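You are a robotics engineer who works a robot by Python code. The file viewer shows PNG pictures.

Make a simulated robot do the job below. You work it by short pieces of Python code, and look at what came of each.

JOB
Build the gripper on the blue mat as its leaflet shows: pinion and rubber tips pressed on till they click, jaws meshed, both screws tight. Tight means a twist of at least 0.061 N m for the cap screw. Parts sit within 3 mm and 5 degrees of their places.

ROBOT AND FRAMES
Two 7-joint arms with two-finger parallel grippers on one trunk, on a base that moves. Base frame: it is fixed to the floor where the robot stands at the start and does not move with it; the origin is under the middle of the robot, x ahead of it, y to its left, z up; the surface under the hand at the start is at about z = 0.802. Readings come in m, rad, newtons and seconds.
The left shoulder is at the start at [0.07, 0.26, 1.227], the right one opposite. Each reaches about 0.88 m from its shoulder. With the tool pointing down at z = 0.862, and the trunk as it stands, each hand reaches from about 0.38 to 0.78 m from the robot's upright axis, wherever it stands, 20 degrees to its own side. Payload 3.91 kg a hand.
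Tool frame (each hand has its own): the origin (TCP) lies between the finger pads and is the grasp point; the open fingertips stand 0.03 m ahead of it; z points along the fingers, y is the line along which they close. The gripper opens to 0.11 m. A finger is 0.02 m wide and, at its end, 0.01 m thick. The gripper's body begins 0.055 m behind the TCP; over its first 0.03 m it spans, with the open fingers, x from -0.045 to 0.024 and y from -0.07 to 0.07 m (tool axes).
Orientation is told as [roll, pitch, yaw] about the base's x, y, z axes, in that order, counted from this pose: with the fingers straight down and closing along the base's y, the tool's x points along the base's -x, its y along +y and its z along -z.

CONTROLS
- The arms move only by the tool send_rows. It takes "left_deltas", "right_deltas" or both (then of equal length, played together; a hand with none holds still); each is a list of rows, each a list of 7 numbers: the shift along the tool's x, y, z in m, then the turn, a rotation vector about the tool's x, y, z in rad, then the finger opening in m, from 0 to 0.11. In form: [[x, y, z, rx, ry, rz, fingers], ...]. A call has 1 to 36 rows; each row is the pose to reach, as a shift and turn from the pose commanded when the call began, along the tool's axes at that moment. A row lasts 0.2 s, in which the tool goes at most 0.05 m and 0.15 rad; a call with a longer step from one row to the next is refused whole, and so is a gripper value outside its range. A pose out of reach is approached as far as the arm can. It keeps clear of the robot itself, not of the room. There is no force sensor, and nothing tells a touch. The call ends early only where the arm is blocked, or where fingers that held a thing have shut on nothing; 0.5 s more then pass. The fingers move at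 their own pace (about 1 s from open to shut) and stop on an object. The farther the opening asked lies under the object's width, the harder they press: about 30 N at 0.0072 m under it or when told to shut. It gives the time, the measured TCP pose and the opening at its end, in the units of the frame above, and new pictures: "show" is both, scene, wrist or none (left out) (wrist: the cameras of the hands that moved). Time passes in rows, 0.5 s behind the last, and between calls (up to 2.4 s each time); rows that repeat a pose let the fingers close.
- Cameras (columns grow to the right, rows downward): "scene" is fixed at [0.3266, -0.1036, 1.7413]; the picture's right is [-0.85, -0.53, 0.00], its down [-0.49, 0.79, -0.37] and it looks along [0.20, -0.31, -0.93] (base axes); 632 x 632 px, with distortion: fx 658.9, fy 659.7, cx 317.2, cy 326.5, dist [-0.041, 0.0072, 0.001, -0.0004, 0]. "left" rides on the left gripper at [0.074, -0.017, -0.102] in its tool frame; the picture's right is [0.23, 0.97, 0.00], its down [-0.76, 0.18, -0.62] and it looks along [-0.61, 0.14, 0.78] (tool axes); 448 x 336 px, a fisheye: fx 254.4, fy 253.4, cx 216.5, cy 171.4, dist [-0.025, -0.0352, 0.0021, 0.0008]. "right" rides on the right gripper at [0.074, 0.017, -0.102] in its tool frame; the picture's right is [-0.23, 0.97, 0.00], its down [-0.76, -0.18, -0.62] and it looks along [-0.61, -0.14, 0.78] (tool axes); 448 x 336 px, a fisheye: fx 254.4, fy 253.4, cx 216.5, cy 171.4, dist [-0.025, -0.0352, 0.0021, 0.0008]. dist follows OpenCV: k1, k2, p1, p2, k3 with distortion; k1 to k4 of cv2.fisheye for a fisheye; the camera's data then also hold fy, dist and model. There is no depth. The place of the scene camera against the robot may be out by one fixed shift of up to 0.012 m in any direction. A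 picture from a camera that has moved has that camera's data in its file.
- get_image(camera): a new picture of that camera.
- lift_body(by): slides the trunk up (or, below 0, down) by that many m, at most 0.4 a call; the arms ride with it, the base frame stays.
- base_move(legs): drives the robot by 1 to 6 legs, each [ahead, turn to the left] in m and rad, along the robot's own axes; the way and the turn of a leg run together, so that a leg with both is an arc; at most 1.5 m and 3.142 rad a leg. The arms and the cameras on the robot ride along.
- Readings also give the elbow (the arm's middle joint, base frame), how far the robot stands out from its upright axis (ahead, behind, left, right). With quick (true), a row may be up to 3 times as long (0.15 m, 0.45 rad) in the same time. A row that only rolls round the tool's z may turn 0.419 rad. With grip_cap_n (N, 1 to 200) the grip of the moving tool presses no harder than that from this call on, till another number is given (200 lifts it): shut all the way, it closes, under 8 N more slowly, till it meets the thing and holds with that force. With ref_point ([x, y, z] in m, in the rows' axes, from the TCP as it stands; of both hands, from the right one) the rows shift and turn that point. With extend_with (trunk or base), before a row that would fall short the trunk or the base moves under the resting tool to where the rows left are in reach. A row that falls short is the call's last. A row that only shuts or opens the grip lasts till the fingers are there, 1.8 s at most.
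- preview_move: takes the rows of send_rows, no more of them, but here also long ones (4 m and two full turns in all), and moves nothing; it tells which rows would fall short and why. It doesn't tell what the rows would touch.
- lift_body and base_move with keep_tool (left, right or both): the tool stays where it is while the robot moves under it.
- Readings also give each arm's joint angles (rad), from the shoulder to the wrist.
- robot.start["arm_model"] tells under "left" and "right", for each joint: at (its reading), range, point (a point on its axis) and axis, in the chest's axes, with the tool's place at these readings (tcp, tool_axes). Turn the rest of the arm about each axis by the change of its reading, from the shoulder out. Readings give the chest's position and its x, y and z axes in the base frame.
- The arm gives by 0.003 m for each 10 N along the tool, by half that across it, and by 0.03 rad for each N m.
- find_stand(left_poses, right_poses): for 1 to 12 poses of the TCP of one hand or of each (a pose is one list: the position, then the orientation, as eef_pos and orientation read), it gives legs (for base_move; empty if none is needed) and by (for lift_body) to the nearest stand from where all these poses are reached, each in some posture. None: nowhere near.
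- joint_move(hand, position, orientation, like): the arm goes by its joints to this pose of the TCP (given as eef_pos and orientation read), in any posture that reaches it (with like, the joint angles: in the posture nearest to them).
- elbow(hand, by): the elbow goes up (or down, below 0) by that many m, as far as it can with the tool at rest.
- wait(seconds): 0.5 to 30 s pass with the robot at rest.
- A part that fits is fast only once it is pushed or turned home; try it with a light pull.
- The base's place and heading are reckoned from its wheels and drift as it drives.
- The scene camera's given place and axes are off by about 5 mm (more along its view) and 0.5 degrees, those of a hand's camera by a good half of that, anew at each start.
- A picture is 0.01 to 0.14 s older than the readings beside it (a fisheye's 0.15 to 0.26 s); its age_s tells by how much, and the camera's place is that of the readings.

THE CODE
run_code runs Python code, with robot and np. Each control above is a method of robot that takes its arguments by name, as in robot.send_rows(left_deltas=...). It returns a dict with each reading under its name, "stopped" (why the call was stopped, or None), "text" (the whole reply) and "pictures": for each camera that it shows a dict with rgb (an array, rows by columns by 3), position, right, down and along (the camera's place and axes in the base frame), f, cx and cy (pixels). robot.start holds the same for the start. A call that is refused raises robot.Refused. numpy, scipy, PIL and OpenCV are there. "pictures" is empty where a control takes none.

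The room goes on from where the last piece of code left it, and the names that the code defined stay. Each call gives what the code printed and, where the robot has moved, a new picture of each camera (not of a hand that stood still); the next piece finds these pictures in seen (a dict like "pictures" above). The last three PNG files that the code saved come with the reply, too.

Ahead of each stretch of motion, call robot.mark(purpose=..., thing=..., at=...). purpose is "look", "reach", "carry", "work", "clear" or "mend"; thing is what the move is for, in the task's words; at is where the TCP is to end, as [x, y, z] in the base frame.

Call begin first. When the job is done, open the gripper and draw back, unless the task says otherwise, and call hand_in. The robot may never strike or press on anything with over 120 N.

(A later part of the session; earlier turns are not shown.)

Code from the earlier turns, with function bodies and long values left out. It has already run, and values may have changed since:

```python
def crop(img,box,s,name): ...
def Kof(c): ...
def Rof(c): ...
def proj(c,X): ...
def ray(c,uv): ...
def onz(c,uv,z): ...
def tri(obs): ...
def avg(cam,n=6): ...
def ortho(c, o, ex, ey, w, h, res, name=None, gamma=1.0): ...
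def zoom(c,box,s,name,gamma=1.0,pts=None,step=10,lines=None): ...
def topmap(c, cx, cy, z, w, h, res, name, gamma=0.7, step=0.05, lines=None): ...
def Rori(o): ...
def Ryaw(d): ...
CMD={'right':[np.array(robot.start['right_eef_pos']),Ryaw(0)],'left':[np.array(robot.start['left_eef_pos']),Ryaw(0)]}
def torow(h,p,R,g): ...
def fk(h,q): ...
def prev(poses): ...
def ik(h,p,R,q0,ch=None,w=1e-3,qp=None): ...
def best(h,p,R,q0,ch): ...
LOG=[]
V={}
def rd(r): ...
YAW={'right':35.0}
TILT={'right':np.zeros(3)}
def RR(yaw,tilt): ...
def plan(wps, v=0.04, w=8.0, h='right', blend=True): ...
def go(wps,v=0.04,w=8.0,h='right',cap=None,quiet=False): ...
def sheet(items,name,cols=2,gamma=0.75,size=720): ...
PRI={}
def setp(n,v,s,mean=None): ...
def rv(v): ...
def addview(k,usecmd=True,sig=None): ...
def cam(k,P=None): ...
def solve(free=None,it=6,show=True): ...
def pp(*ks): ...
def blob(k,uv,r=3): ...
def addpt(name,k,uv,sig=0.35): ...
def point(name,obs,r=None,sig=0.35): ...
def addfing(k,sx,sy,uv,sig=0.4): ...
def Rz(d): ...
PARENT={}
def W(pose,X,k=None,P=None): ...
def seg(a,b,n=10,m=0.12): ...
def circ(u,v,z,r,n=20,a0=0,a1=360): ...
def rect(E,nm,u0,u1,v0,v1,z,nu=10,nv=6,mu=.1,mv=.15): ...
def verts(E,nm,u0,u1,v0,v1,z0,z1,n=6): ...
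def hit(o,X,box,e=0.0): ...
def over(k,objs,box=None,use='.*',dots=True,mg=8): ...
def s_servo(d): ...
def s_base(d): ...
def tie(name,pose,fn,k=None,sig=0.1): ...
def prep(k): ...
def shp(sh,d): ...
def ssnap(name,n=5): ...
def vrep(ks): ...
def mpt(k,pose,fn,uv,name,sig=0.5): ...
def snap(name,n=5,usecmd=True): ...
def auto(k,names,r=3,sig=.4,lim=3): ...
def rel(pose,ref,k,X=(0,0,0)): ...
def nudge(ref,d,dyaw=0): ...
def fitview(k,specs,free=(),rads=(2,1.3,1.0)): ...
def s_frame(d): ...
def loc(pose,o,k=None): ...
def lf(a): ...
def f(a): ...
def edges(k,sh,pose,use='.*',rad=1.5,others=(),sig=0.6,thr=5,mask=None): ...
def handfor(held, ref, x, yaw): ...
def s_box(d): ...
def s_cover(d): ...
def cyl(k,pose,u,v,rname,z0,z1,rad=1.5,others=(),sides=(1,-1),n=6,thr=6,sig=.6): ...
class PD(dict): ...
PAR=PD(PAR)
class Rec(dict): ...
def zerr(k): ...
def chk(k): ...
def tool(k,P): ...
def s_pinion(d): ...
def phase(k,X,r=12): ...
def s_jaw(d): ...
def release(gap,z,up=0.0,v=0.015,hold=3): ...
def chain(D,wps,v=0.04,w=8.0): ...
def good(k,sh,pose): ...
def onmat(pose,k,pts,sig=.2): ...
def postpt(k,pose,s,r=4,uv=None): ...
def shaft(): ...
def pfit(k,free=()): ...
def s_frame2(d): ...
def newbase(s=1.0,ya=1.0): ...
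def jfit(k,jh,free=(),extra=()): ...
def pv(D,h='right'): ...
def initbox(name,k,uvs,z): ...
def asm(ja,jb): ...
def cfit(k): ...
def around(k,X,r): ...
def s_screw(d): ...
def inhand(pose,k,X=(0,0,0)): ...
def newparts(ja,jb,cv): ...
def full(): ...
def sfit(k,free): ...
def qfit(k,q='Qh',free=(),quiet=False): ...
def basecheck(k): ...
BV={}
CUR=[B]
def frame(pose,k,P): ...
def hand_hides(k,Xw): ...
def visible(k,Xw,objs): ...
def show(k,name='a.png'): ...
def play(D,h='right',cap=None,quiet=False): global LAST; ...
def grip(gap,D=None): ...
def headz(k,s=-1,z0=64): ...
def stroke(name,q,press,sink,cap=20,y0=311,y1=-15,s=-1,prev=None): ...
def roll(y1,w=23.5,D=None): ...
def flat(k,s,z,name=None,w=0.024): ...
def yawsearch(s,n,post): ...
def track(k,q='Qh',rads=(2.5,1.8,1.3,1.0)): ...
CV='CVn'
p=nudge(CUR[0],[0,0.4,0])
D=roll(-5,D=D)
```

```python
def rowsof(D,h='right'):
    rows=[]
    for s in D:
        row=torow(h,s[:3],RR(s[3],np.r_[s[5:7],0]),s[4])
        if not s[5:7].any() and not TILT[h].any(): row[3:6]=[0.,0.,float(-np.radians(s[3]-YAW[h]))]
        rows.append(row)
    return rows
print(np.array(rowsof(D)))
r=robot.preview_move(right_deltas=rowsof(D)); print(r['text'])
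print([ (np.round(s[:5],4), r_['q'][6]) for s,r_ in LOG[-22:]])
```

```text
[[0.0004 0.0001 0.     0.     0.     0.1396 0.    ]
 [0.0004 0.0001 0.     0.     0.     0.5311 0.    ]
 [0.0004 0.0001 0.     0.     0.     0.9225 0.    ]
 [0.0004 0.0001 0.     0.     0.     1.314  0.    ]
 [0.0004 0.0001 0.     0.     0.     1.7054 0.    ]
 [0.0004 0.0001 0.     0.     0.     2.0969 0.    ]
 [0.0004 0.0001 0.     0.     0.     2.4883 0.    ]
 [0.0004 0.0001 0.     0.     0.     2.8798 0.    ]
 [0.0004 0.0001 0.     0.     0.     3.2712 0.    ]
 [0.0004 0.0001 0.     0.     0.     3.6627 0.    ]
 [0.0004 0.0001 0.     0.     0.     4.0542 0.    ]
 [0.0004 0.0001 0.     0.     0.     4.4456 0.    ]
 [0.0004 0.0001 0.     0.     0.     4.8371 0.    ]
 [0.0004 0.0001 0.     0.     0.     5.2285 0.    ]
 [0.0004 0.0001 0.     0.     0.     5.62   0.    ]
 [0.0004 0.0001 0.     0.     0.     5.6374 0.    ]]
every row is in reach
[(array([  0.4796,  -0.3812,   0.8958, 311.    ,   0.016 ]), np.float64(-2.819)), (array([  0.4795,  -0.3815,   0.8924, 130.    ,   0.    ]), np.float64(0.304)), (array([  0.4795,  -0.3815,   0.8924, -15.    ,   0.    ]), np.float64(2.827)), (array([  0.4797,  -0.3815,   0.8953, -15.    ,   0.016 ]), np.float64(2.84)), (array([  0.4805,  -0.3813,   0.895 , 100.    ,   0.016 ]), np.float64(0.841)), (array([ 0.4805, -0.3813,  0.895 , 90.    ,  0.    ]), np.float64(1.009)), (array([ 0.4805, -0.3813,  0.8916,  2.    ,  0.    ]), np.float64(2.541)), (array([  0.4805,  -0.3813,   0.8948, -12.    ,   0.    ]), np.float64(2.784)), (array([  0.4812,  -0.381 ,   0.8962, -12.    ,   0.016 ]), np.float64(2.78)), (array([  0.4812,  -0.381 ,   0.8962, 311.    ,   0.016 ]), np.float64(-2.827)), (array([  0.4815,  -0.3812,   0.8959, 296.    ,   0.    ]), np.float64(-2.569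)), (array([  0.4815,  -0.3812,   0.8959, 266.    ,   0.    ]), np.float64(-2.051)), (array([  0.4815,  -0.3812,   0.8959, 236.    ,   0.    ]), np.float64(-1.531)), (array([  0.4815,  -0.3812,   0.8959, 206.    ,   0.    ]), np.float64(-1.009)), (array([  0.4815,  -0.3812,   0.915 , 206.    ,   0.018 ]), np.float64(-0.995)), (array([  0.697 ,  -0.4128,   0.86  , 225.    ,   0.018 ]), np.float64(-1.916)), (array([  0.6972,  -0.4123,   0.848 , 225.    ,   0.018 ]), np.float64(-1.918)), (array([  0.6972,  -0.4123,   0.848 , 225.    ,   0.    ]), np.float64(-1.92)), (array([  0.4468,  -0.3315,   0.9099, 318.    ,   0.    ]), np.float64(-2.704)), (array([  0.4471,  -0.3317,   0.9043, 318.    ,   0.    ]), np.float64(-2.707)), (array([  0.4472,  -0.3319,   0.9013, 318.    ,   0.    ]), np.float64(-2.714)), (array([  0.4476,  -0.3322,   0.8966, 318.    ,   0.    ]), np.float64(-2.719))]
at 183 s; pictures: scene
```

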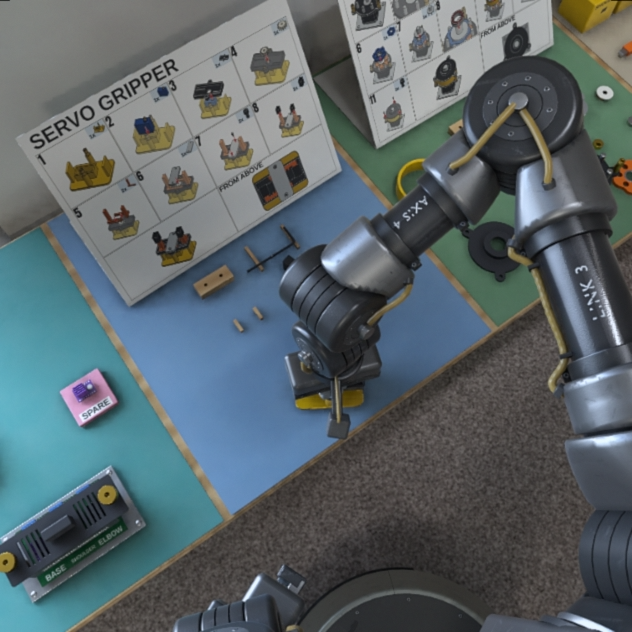

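```python
def pv(D,h='right'):
    idx=np.unique(np.linspace(0,len(D)-1,min(len(D),36)).round().astype(int))
    r=robot.preview_move(**{h+'_deltas':rowsof(D[idx],h)}); print(r['text']); return 'every row' in r['text']
D=plan([(p[0],p[1],p[2]-0.0004,YAW['right']-8)],w=8.4); D=roll(-1,D=D)
play(D)
track('k1a','Qg'); show('k1a')
```

```text
t 186.8 cmd [ 0.4474 -0.3319  0.8962 -1.      0.    ] err mm [0.2 0.3 1.7] rot err [-0.005  0.001  0.004] gap 0.0071 q [1.733, 0.88, -2.061, 2.192, -1.215, -0.124, 2.85]
k1a minus cmd: fit [-0.2 -0.1  1.1] rd [0.2 0.3 1.7] cam [-0.6  0.6  1.6] fk [ 0.7 -0.5  2.8] rot [-4.9 -1.4 32.6]
k1a base scene [ 464.7  -357.49   35.35] joint [ 465.61 -356.99   35.53] head [-0.6  31.04 65.88] zerr 2.1 gap 0.0071
at 187 s; pictures: scene, right, a.png
```

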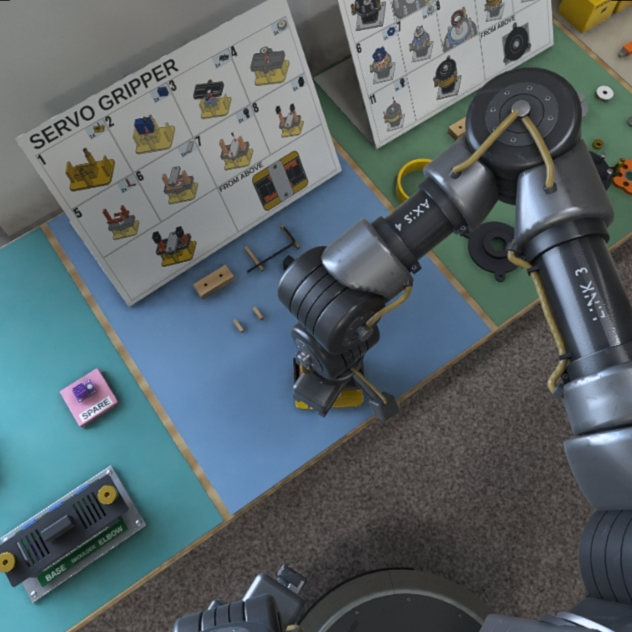

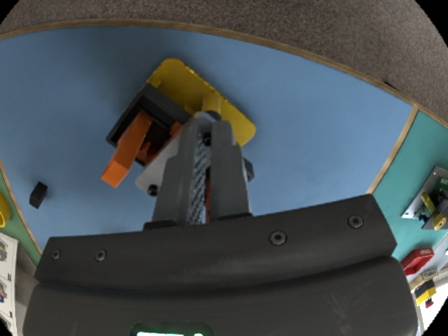

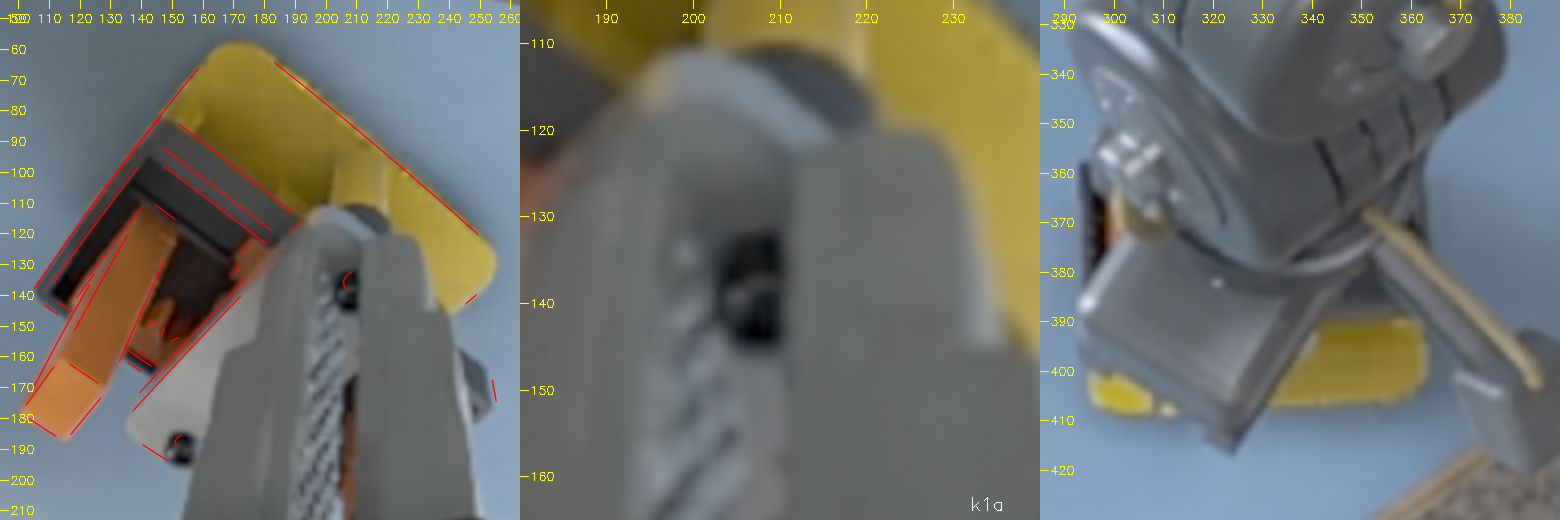

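```python
p=CMD['right'][0].copy()
go([(p[0],p[1],p[2]-0.0052),(p[0],p[1],p[2]-0.0055)],v=[0.002,0.001])
snap('k1p'); BV['k1p']=CUR[0]; PRI['v_k1p'][1][5]=30; PRI['v_k1p'][1][2]=10; qfit('k1p','Qg')
sheet([over('k1p',[(s[0],s[1]) for s in full()]),('k1a',(180,105,240,165)),('k1p',(180,105,240,165))],'a.png',gamma=.6,size=520,cols=3)
```

```text
t 188.0 cmd [ 0.4474 -0.3319  0.8907 -1.      0.    ] err mm [0.1 0.4 6.9] rot err [-0.002 -0.004  0.003] gap 0.0071 q [1.728, 0.883, -2.059, 2.189, -1.213, -0.129, 2.845]
k1p minus cmd: fit [-0.4  0.1  6.6] rd [0.1 0.4 6.9] cam [-0.2  0.4  7.1] fk [-0.6  0.9  7.3] rot [-4.9 -6.7  0. ]
k1p head [-0.5  31.13 65.93] tip [-0.48 31.05 55.93] zerr 7.1 gap 0.0071
at 188 s; pictures: scene, a.png
```

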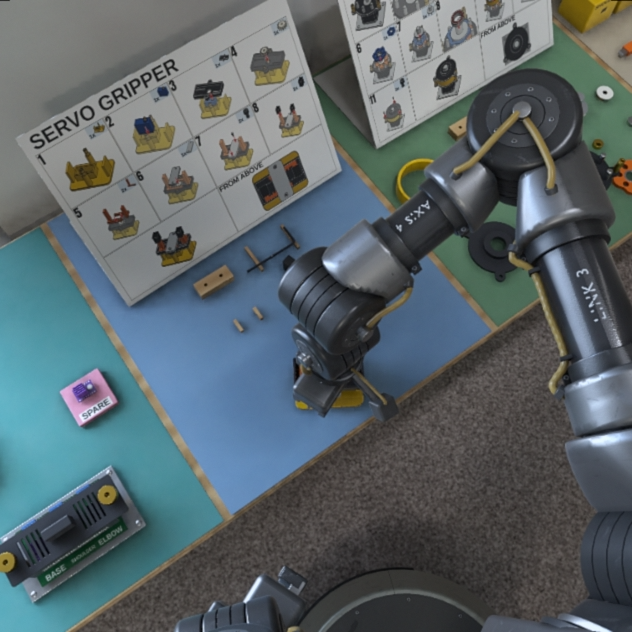

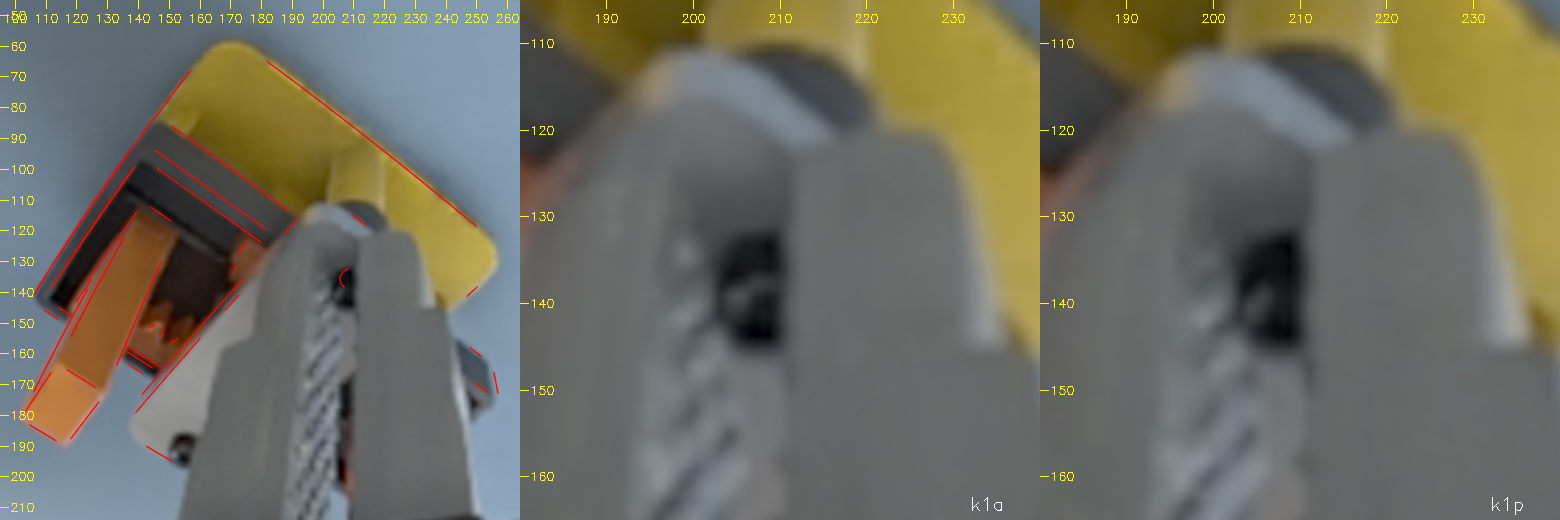

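```python
C2=(0.4474,-0.3317)
def back(z,y0=323,xy=None):
    xy=C2 if xy is None else xy
    D=plan([(xy[0],xy[1],z)],v=0.004); D=grip(0.016,D); D=roll(y0,D=D); return D
def turn(press,y1=-1,w=23.5):
    D=grip(0.0); p=D[-1][:3]
    D=chain(D,[(p[0],p[1],p[2]-press*1e-3,YAW['right']-8)],w=8.4); return roll(y1,w=w,D=D)
play(back(0.8971)); track('k1b','Qh'); headz('k1b',1,65.6); show('k1b')
```

```text
t 192.1 cmd [  0.4474  -0.3317   0.8971 323.       0.016 ] err mm [-0.6 -0.2 -1.4] rot err [ 0.001 -0.005  0.002] gap 0.016 q [1.815, 0.85, -2.201, 2.194, -1.112, -0.124, -2.803]
k1b minus cmd: fit [-0.2 -0.3 -0.2] rd [-0.6 -0.2 -1.4] cam [-0.6 -0.2 -0.3] fk [-0.1 -0.  -0.9] rot [-1.6 -5.1  6.4]
k1b base scene [ 465.82 -356.84   36.03] joint [ 465.56 -357.06   36.43] head [ 0.25 30.83 64.92] zerr -0.9 gap 0.016
k1b head underside at [-0.06 30.   64.26] in hand [  0.8   -0.53 -31.16]
at 192 s; pictures: scene, right, a.png
```

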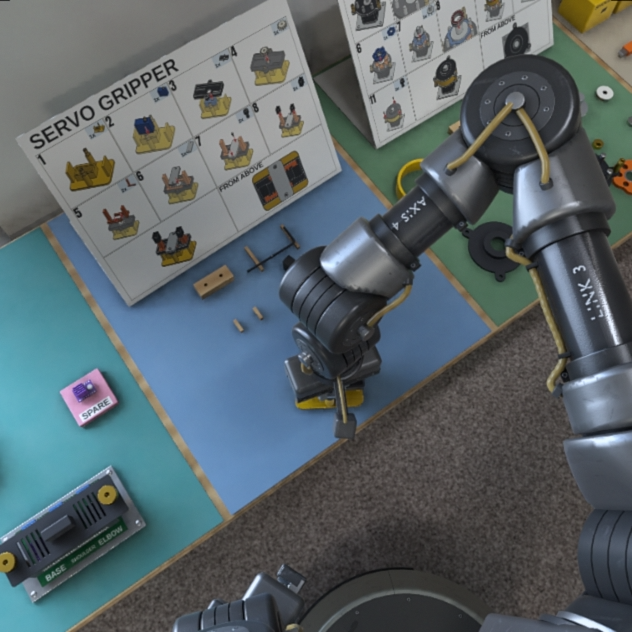

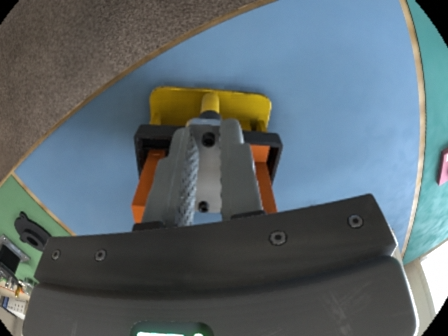

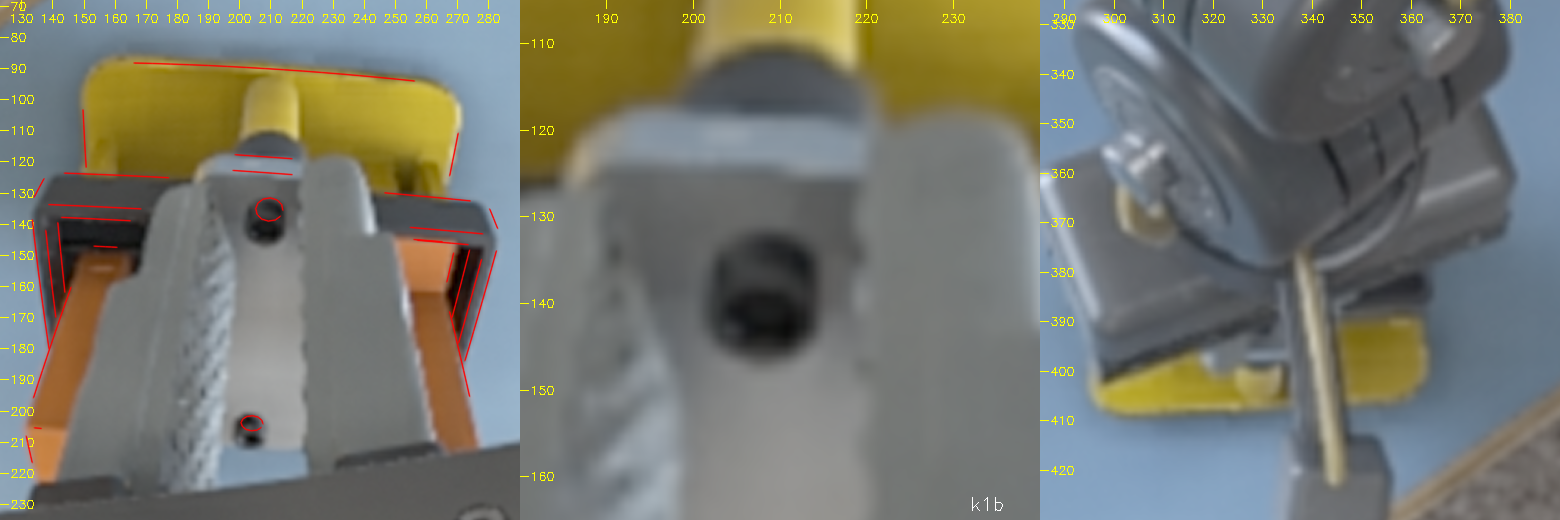

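```python
for n,zb in (('k2',0.8966),('k3',0.8961)):
    play(turn(2.2),cap=200); track(n+'a','Qh')
    assert abs(PAR[CUR[0]][3]-36)<3
    play(back(zb)); track(n+'b','Qh'); headz(n+'b',1,64)
sheet([(k,(185,110,235,160)) for k in ('k1b','k2b','k3b')],'a.png',gamma=.5,size=520,cols=3)
```

```text
t 196.0 cmd [ 0.4474 -0.3317  0.8949 -1.      0.    ] err mm [-0.3 -0.1  2.5] rot err [-0.006 -0.002 -0.002] gap 0.0073 q [1.716, 0.881, -2.051, 2.185, -1.218, -0.131, 2.848]
k2a minus cmd: fit [ 0.1 -0.2  0.7] rd [-0.3 -0.1  2.5] cam [0.  0.6 1.1] fk [-1.8  0.5  1. ] rot [-4.6 -3.7 72.1]
k2a base scene [ 464.92 -357.52   34.93] joint [ 465.63 -357.41   34.53] head [-0.39 31.06 63.61] zerr 1.5 gap 0.0073
t 199.9 cmd [  0.4474  -0.3317   0.8966 323.       0.016 ] err mm [-0.2 -0.2  1.1] rot err [-0.002 -0.003 -0.002] gap 0.0161 q [1.813, 0.846, -2.199, 2.194, -1.115, -0.12, -2.798]
k2b minus cmd: fit [-0.3 -0.4 -1. ] rd [-0.2 -0.2  1.1] cam [-0.4 -0.  -0.5] fk [-0.5  2.4 -0.3] rot [ -3.2  -2.9 -35.4]
k2b base scene [ 466.27 -356.95   36.03] joint [ 466.51 -356.75   38.03] head [-0.09 31.1  63.68] zerr 0.1 gap 0.0161
k2b head underside at [-0.08 30.   63.44] in hand [  1.17  -0.24 -30.74]
t 203.8 cmd [ 0.4474 -0.3317  0.8944 -1.      0.    ] err mm [-0.5 -0.3  2.6] rot err [ 0.001 -0.002 -0.002] gap 0.0066 q [1.717, 0.885, -2.047, 2.187, -1.22, -0.129, 2.847]
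k3a minus cmd: fit [ 0.1 -0.3  0.2] rd [-0.5 -0.3  2.6] cam [0.5 0.4 1.6] fk [-0.4  1.8  1.4] rot [-4.1  1.1 32.9]
k3a base scene [ 449.61 -363.08    3.03] joint [ 448.83 -362.71    3.14] head [ 0.47 30.58 62.61] zerr 1.9 gap 0.0066
Traceback (most recent call last):
  File "code94", line 3, in <module>
    assert abs(PAR[CUR[0]][3]-36)<3
           ^^^^^^^^^^^^^^^^^^^^^^^^
AssertionError
at 204 s; pictures: scene, right
```

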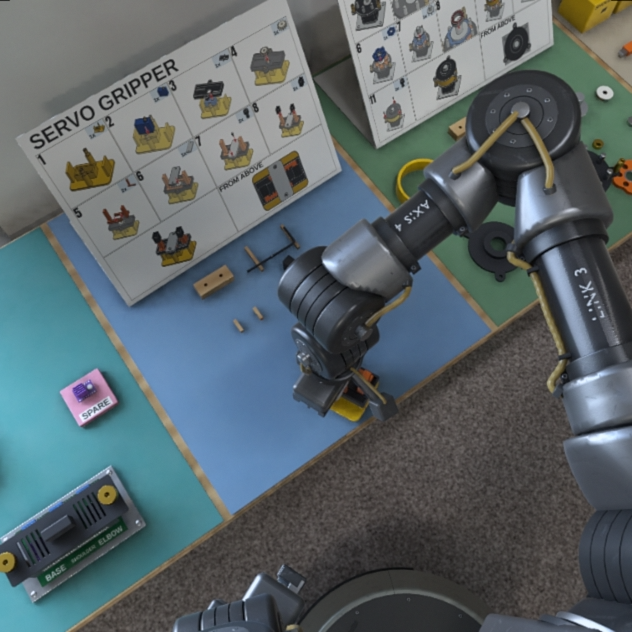

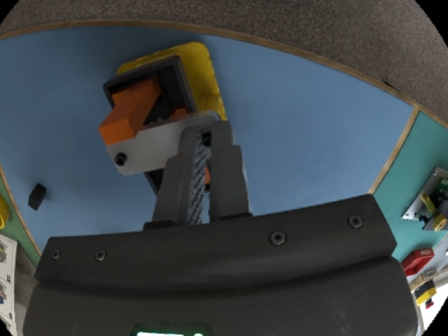

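```python
ks=[k for k in V if not k.startswith('S')]
print([(k,int(round(np.degrees(V[k]['rd']['o'][2]))),round(V[k]['rd']['g']*1e3,1),round(V[k]['cmd'][0][2]*1e3,1),round(zerr(k),1), (round(PAR[BV[k]][3],1) if k in BV else None)) for k in ks[-48:]])
print({k:PAR[k][:3].round(2) for k in PAR if k.startswith('Q_')})
print(PAR['screw']); print(PAR['cover'],PAR[CV],PARENT[CV])
sheet([over('k3a',[(s[0],s[1]) for s in full()]),('k3a',(180,105,240,165)),('k3a',(95,130,155,190)),('k1b',(185,110,235,160)),('k2b',(185,110,235,160)),('k2a',(180,105,240,165))],'a.png',gamma=.5,size=520,cols=3)
```

```text
[('f7', 55, 75.9, np.float64(886.4), np.float64(2.4), None), ('g1', 55, 87.6, np.float64(946.0), np.float64(1.0), None), ('g2', -135, 25.8, np.float64(864.0), np.float64(0.1), None), ('g3', -135, 20.2, np.float64(847.9), np.float64(0.5), None), ('g4', -135, 7.2, np.float64(847.9), np.float64(0.5), None), ('g5', -45, 7.1, np.float64(916.5), np.float64(0.2), None), ('g6', -45, 7.1, np.float64(904.9), np.float64(0.5), None), ('g7', -45, 7.1, np.float64(902.3), np.float64(0.2), None), ('g8', -45, 7.1, np.float64(897.9), np.float64(0.6), None), ('g9', -45, 7.1, np.float64(894.7), np.float64(3.8), None), ('g10', 147, 7.1, np.float64(895.7), np.float64(2.5), np.float64(54.2)), ('g11', -13, 7.1, np.float64(895.7), np.float64(2.2), np.float64(54.0)), ('g11b', -13, 7.1, np.float64(895.7), np.float64(2.2), np.float64(55.6)), ('g12', -49, 16.0, np.float64(896.9), np.float64(0.6), np.float64(55.6)), ('h1a', -15, 7.8, np.float64(895.3), np.float64(0.9), np.float64(55.2)), ('h1b', -49, 16.4, np.float64(896.4), np.float64(-0.1), np.float64(55.1)), ('h2a', -15, 7.1, np.float64(894.6), np.float64(1.5), np.float64(55.1)), ('h2b', -49, 15.8, np.float64(896.1), np.float64(-0.9), np.float64(55.5)), ('h3a',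 -15, 7.3, np.float64(894.1), np.float64(1.2), np.float64(53.5)), ('h3b', -49, 16.3, np.float64(895.8), np.float64(-0.6), np.float64(54.2)), ('h4m', 130, 7.3, np.float64(892.4), np.float64(2.3), np.float64(52.0)), ('h4a', -15, 7.2, np.float64(892.4), np.float64(2.8), np.float64(51.9)), ('h4b', -15, 16.3, np.float64(895.3), np.float64(0.3), np.float64(52.5)), ('h5b', 100, 16.3, np.float64(895.0), np.float64(0.7), np.float64(52.8)), ('h5c', 90, 7.4, np.float64(895.0), np.float64(0.5), np.float64(52.2)), ('h5d', 90, 7.4, np.float64(895.0), np.float64(0.5), np.float64(52.2)), ('h6a', 2, 7.4, np.float64(891.6), np.float64(4.2), np.float64(51.7)), ('h6c', -12, 7.1, np.float64(894.8), np.float64(0.9), np.float64(50.2)), ('h6b', -12, 16.3, np.float64(896.2), np.float64(0.0), np.float64(50.0)), ('h7b', -49, 16.3, np.float64(896.2), np.float64(0.7), np.float64(50.7)), ('h8a', -64, 7.5, np.float64(895.9), np.float64(0.2), np.float64(50.6)), ('h8b', -94, 6.8, np.float64(895.9), np.float64(0.4), np.float64(47.3)), ('h8c', -124, 7.0, np.float64(895.9), np.float64(0.2), np.float64(35.7)), ('h8d', -154, 6.9, np.float64(895.9), np.float64(0.5), np.float64(35.4)), ('i1', -154, 17.9, np.float64(915.0), np.float64(0.3), np.float64(36.0)), ('i2', -135, 17.9, np.float64(860.0), np.float64(-0.1), None), ('i3', -135, 17.9, np.float64(848.0), np.float64(-0.2), None), ('i4', -135, 7.1, np.float64(848.0), np.float64(-0.1), None), ('i5', -42, 7.1, np.float64(909.9), np.float64(-0.1), np.float64(35.8)), ('j1', -42, 7.1, np.float64(904.3), np.float64(-0.2), np.float64(35.8)), ('j2', -42, 7.1, np.float64(901.3), np.float64(-0.9), np.float64(35.8)), ('j3', -42, 7.1, np.float64(896.6), np.float64(2.1), np.float64(35.8)), ('k1a', -1, 7.1, np.float64(896.2), np.float64(2.1), np.float64(35.5)), ('k1p', -1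, 7.1, np.float64(890.7), np.float64(7.1), np.float64(35.5)), ('k1b', -37, 16.0, np.float64(897.1), np.float64(-0.9), np.float64(36.4)), ('k2a', -1, 7.3, np.float64(894.9), np.float64(1.5), np.float64(34.5)), ('k2b', -37, 16.1, np.float64(896.6), np.float64(0.1), np.float64(38.0)), ('k3a', -1, 6.6, np.float64(894.4), np.float64(1.9), np.float64(3.1))]
{'Q_g12': array([ -0.01, -30.  ,  65.23]), 'Q_h1b': array([ -0.03, -30.  ,  64.66]), 'Q_h2b': array([  0.08, -30.01,  63.91]), 'Q_h3b': array([ -0.13, -29.99,  63.25]), 'Q_h4b': array([ -0.15, -30.  ,  62.13]), 'Q_h5b': array([ -0.1 , -29.98,  62.11]), 'Q_h6b': array([ -0.12, -30.  ,  62.16]), 'Q_h7b': array([ -0.08, -30.  ,  63.29]), 'Q_i1': array([  0.04, -29.99,  64.31]), 'Q_k1b': array([-0.06, 30.  , 64.26]), 'Q_k2b': array([-0.08, 30.  , 63.44])}
[ 4.0023  4.5781  2.     10.    ]
[30.1094 76.2392  6.7179  2.6521] [ 0.1362  0.6029 55.8662 -0.6391  0.      0.    ] B5
at 204 s; pictures: a.png
```

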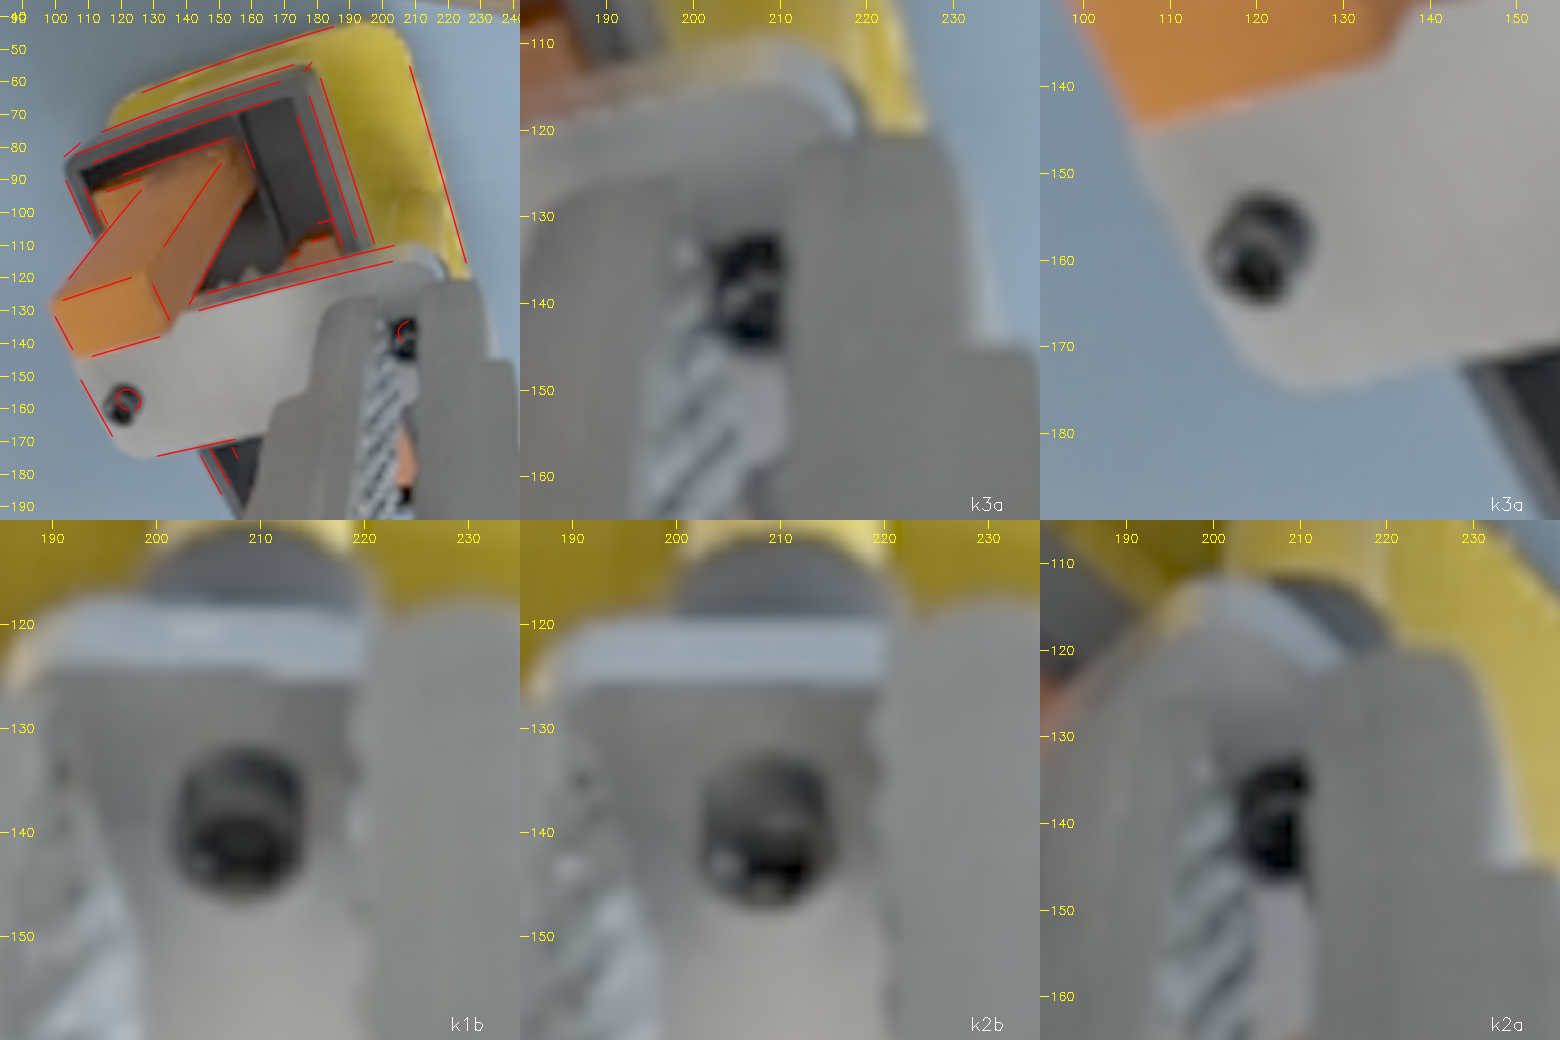

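```python
def back(z0,z,y0=323,xy=None,gap=0.016):
    xy=C2 if xy is None else xy
    D=plan([(None,None,z0)],v=0.005); D=grip(gap,D); D=chain(D,[(xy[0],xy[1],z,YAW['right']+8)],w=8.4); D=roll(y0,D=D); return D
play(back(0.8950,0.8975,327)); track('k3b','Qh'); headz('k3b',1,63); show('k3b')
```

```text
t 207.9 cmd [  0.4474  -0.3317   0.8975 327.       0.016 ] err mm [-1.3 -0.5 -0.3] rot err [-0.001  0.001  0.006] gap 0.0158 q [1.805, 0.848, -2.18, 2.192, -1.131, -0.117, -2.871]
k3b minus cmd: fit [ 0.2 -0.2 -0.2] rd [-1.3 -0.5 -0.3] cam [-0.1  0.2  0.7] fk [0.3 2.5 0.4] rot [-3.9 -2.7 35.1]
k3b base scene [ 451.34 -362.47    7.93] joint [ 451.1  -362.78    7.4 ] head [ 0.65 30.88 65.31] zerr 0.3 gap 0.0158
k3b head underside at [ 0.16 30.01 62.95] in hand [  0.24  -0.98 -32.86]
at 208 s; pictures: scene, right, a.png
```

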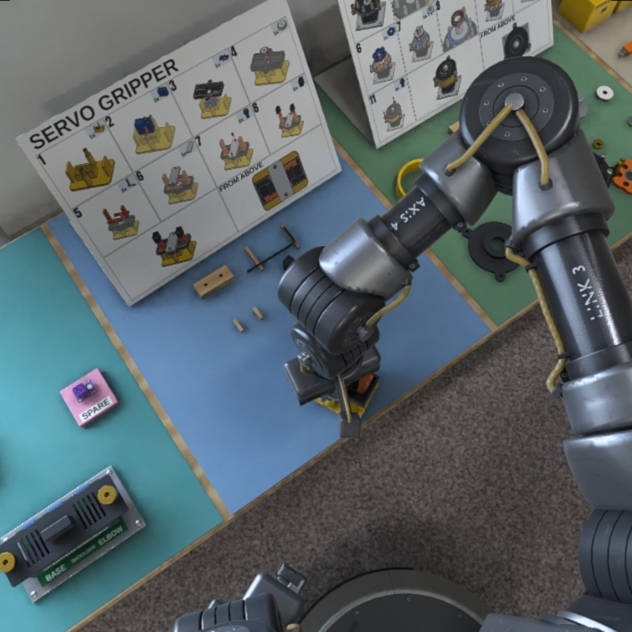

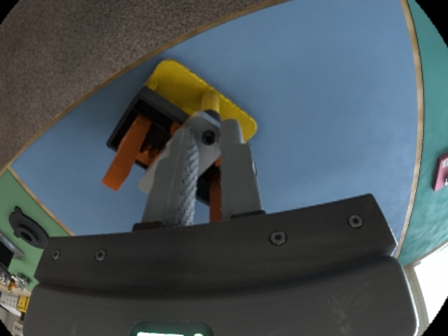

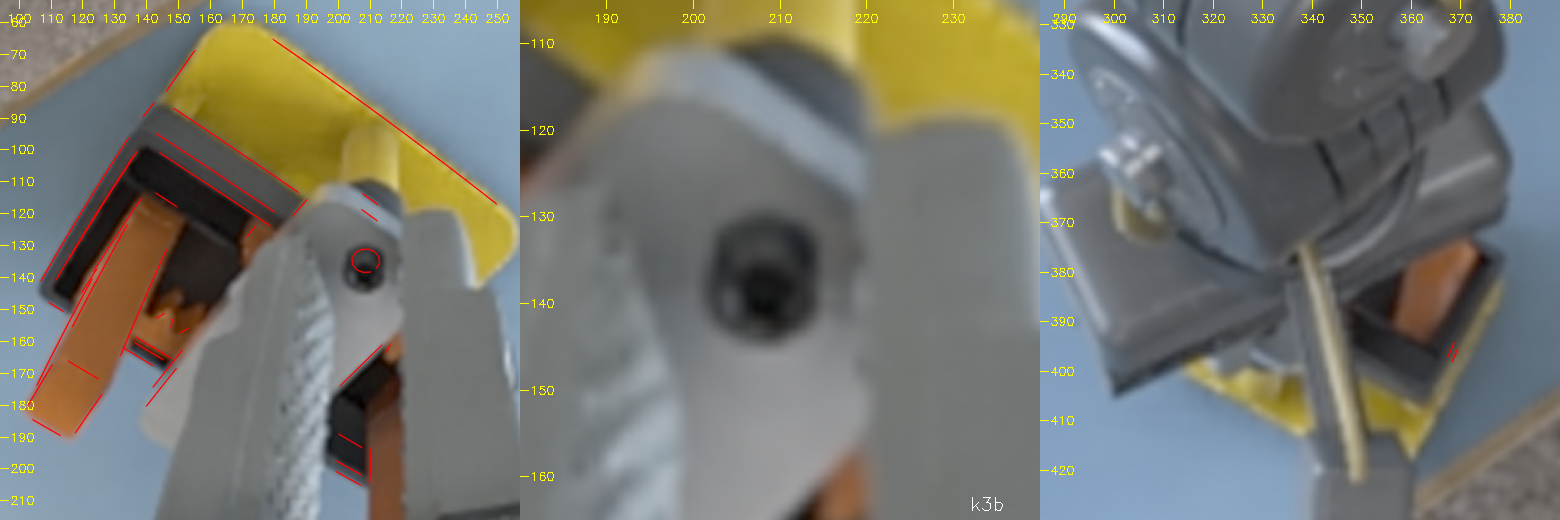

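```python
play(turn(3.2,-3)); track('k4a','Qh'); show('k4a')
```

```text
t 212.1 cmd [ 0.4474 -0.3317  0.8943 -3.      0.    ] err mm [ 0.  -0.3  1.2] rot err [-0.002 -0.001 -0.004] gap 0.0073 q [1.709, 0.885, -2.035, 2.187, -1.229, -0.133, 2.887]
k4a minus cmd: fit [-1.  -0.2  1. ] rd [ 0.  -0.3  1.2] cam [-1.7  0.7  2.3] fk [-1.   0.2  3. ] rot [-5.2 -1.  -1.2]
k4a base scene [ 446.92 -363.03   -0.6 ] joint [ 447.84 -362.74    3.03] head [ 0.3  30.67 63.33] zerr 2.2 gap 0.0073
at 213 s; pictures: scene, right, a.png
```

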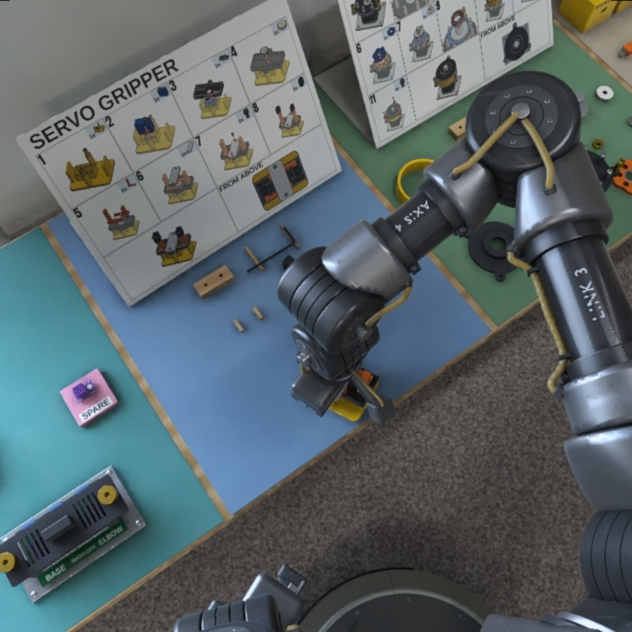

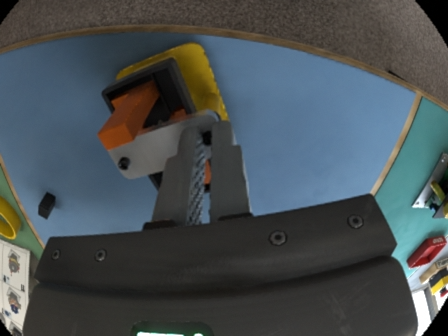

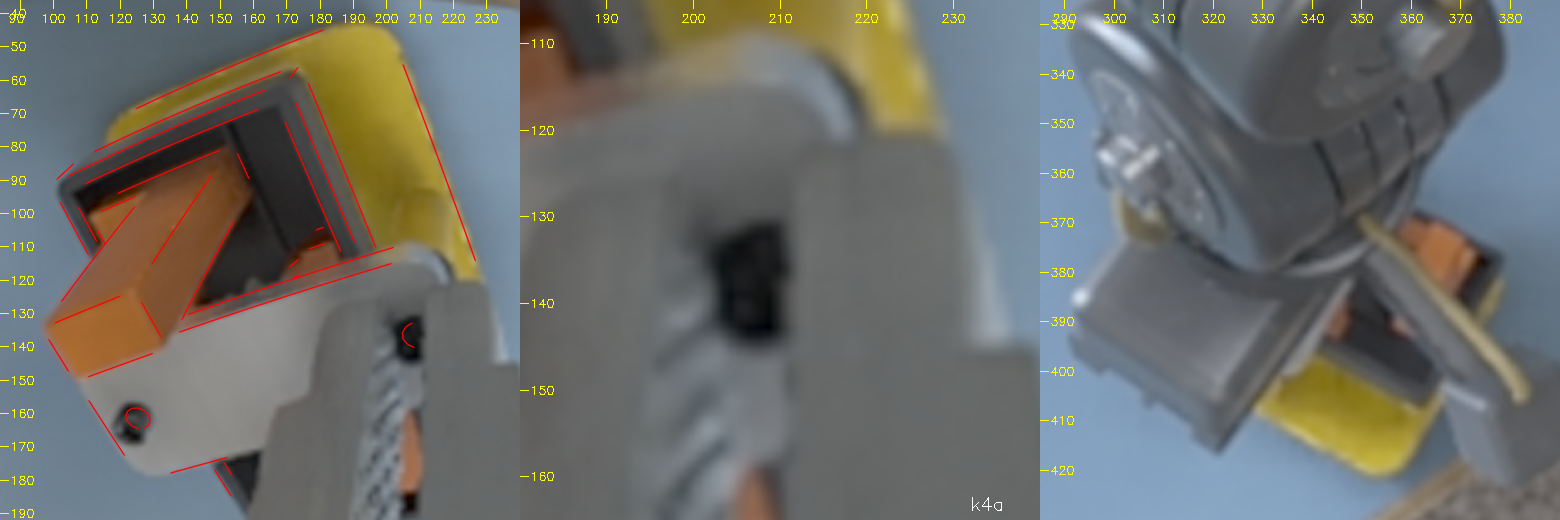

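```python
track('k4s','Qh')
bx=(320,360,390,430)
sheet([('S_k3a',bx),('S_k3b',bx),('S_k4s',bx),('k1p',(185,110,235,160)),('k3b',(185,110,235,160)),('k4s',(185,110,235,160))],'a.png',gamma=.55,size=520,cols=3)
```

```text
k4s minus cmd: fit [-1.2 -0.1  1. ] rd [ 0.  -0.3  1.2] cam [-1.6  0.8  2.3] fk [-1.   0.2  3. ] rot [-5.1 -1.3 -1.5]
k4s base scene [ 446.27 -362.78    0.03] joint [ 447.72 -362.65    3.07] head [ 0.27 30.72 63.38] zerr 2.2 gap 0.0073
at 217 s; pictures: a.png
```

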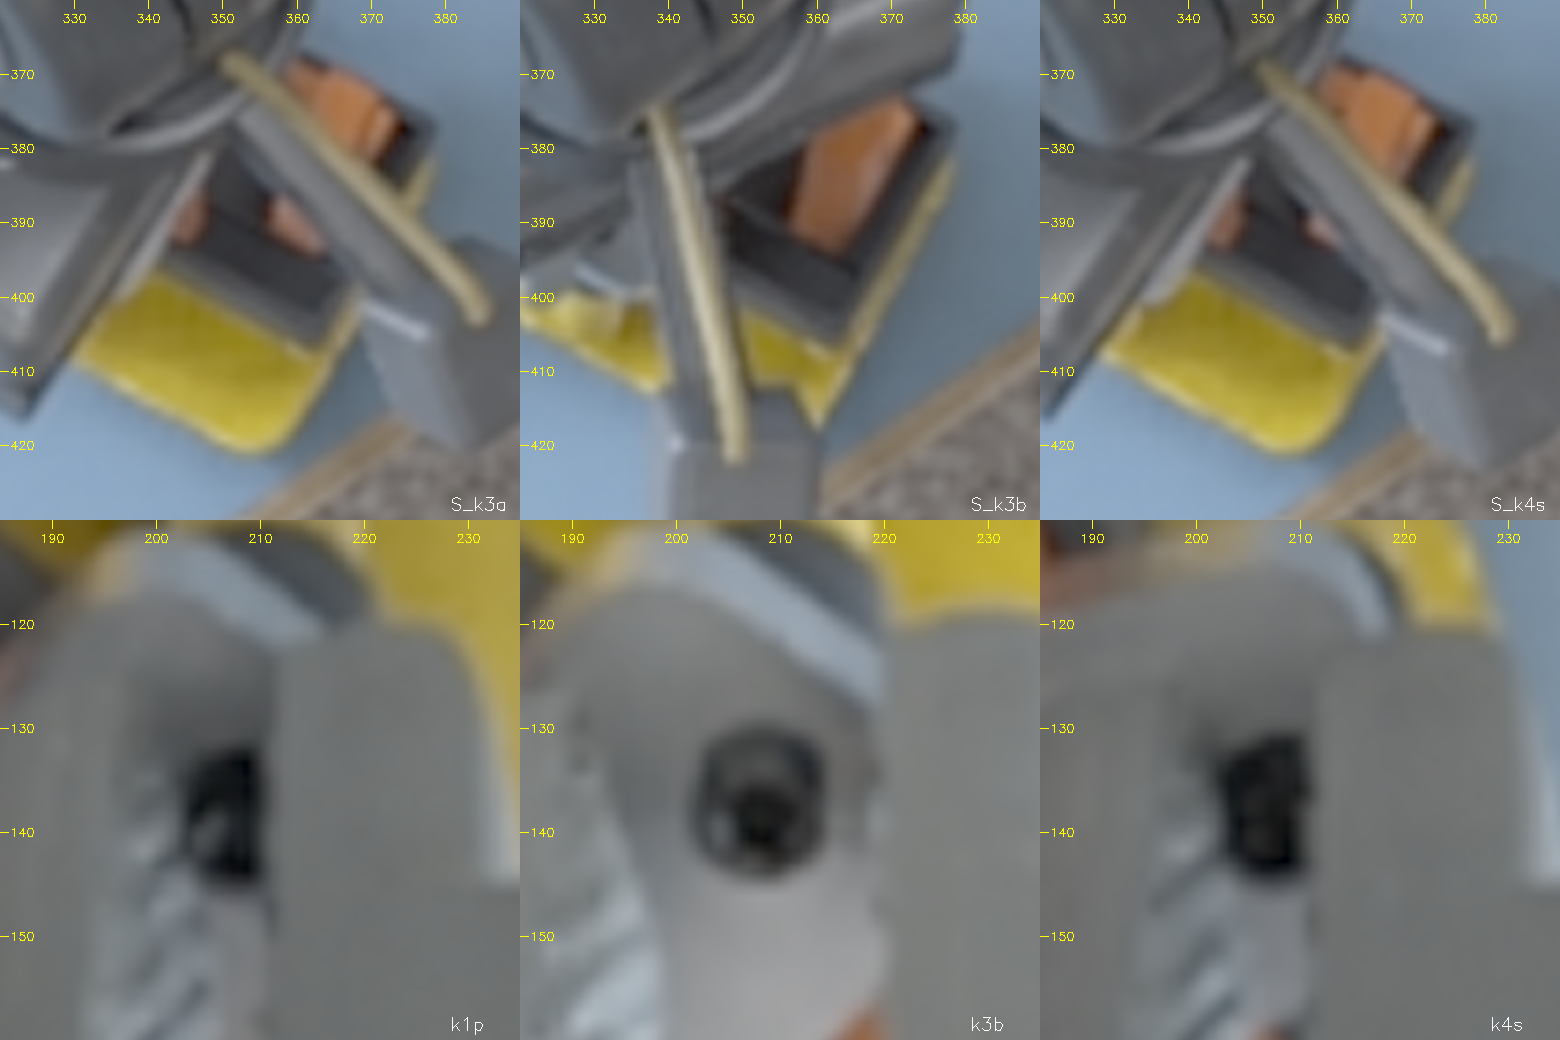

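```python
C2=(0.4470,-0.3317)
play(back(0.8958,0.8972,327))
```

```text
t 223.8 cmd [  0.447   -0.3317   0.8972 327.       0.016 ] err mm [ 0.2 -0.6 -1.4] rot err [0.    0.    0.005] gap 0.0161 q [1.798, 0.855, -2.175, 2.194, -1.133, -0.122, -2.875]
at 224 s; pictures: scene, right
```

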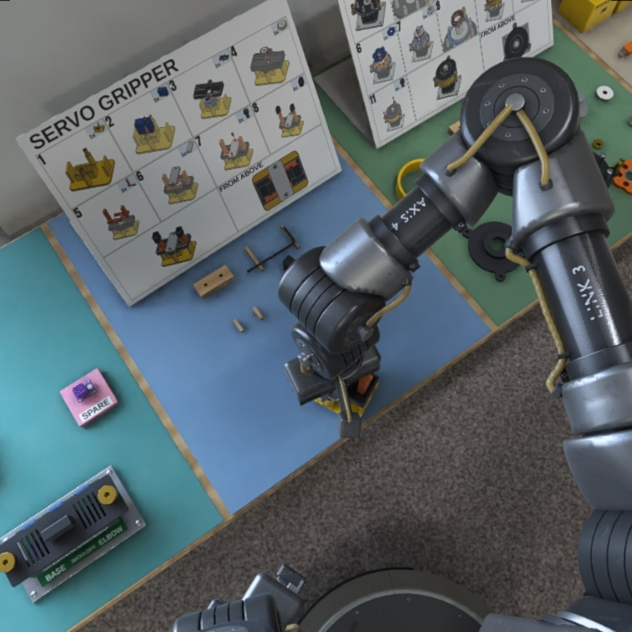

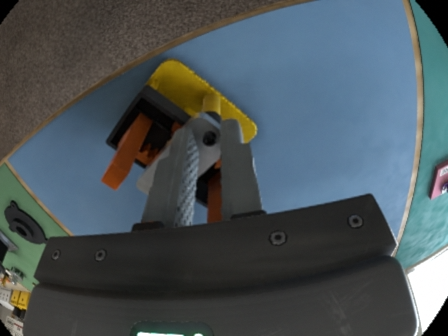

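```python
track('k4b','Qh'); headz('k4b',1,62.5); show('k4b')
```

```text
k4b minus cmd: fit [ 0.2 -0.2 -0.5] rd [ 0.2 -0.6 -1.4] cam [-0.1 -0.2 -0.1] fk [-1.  -0.2 -0.8] rot [-3.5  0.7 45.4]
k4b base scene [ 450.79 -362.34    7.24] joint [ 450.59 -363.1     5.47] head [-0.39 31.22 64.69] zerr -0.7 gap 0.0161
k4b head underside at [ 0.16 30.01 62.2 ] in hand [  1.25  -0.65 -32.99]
at 224 s; pictures: a.png
```

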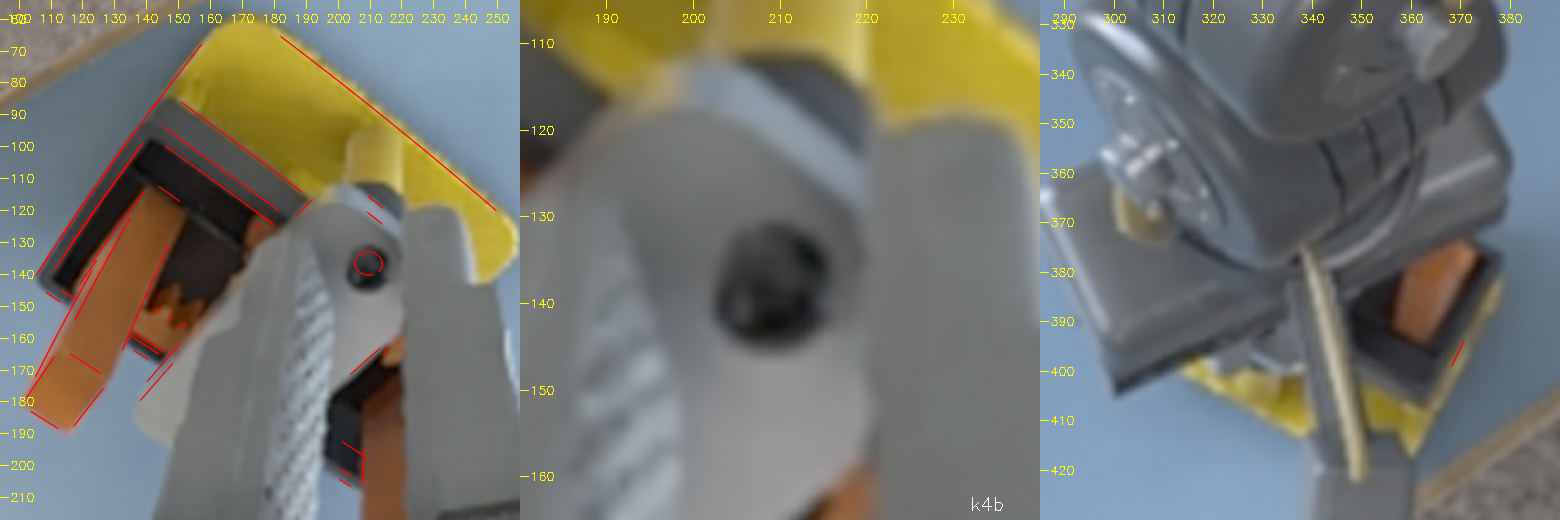

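```python
C2=(0.4473,-0.3319)
D=grip(0.0); D=chain(D,[(C2[0],C2[1],0.8972-0.0047,YAW['right']-4)],w=8.4); D=roll(160,D=D)
play(D); track('k5m','Qh'); show('k5m')
```

```text
t 226.3 cmd [  0.4473  -0.3319   0.8925 160.       0.    ] err mm [-0.2 -0.1  2.8] rot err [ 0.005 -0.004  0.005] gap 0.0068 q [1.749, 0.878, -2.103, 2.187, -1.176, -0.129, 0.026]
k5m minus cmd: fit [-1.1 -0.5 -0.3] rd [-0.2 -0.1  2.8] cam [-1.5 -0.9  3.9] fk [-0.2  0.4  4.6] rot [ 6.2  1.3 16.5]
k5m base scene [ 447.66 -362.21    0.8 ] joint [ 447.67 -361.91    0.81] head [-1.22 29.76 60.25] zerr 3.8 gap 0.0068
at 226 s; pictures: scene, right, a.png
```

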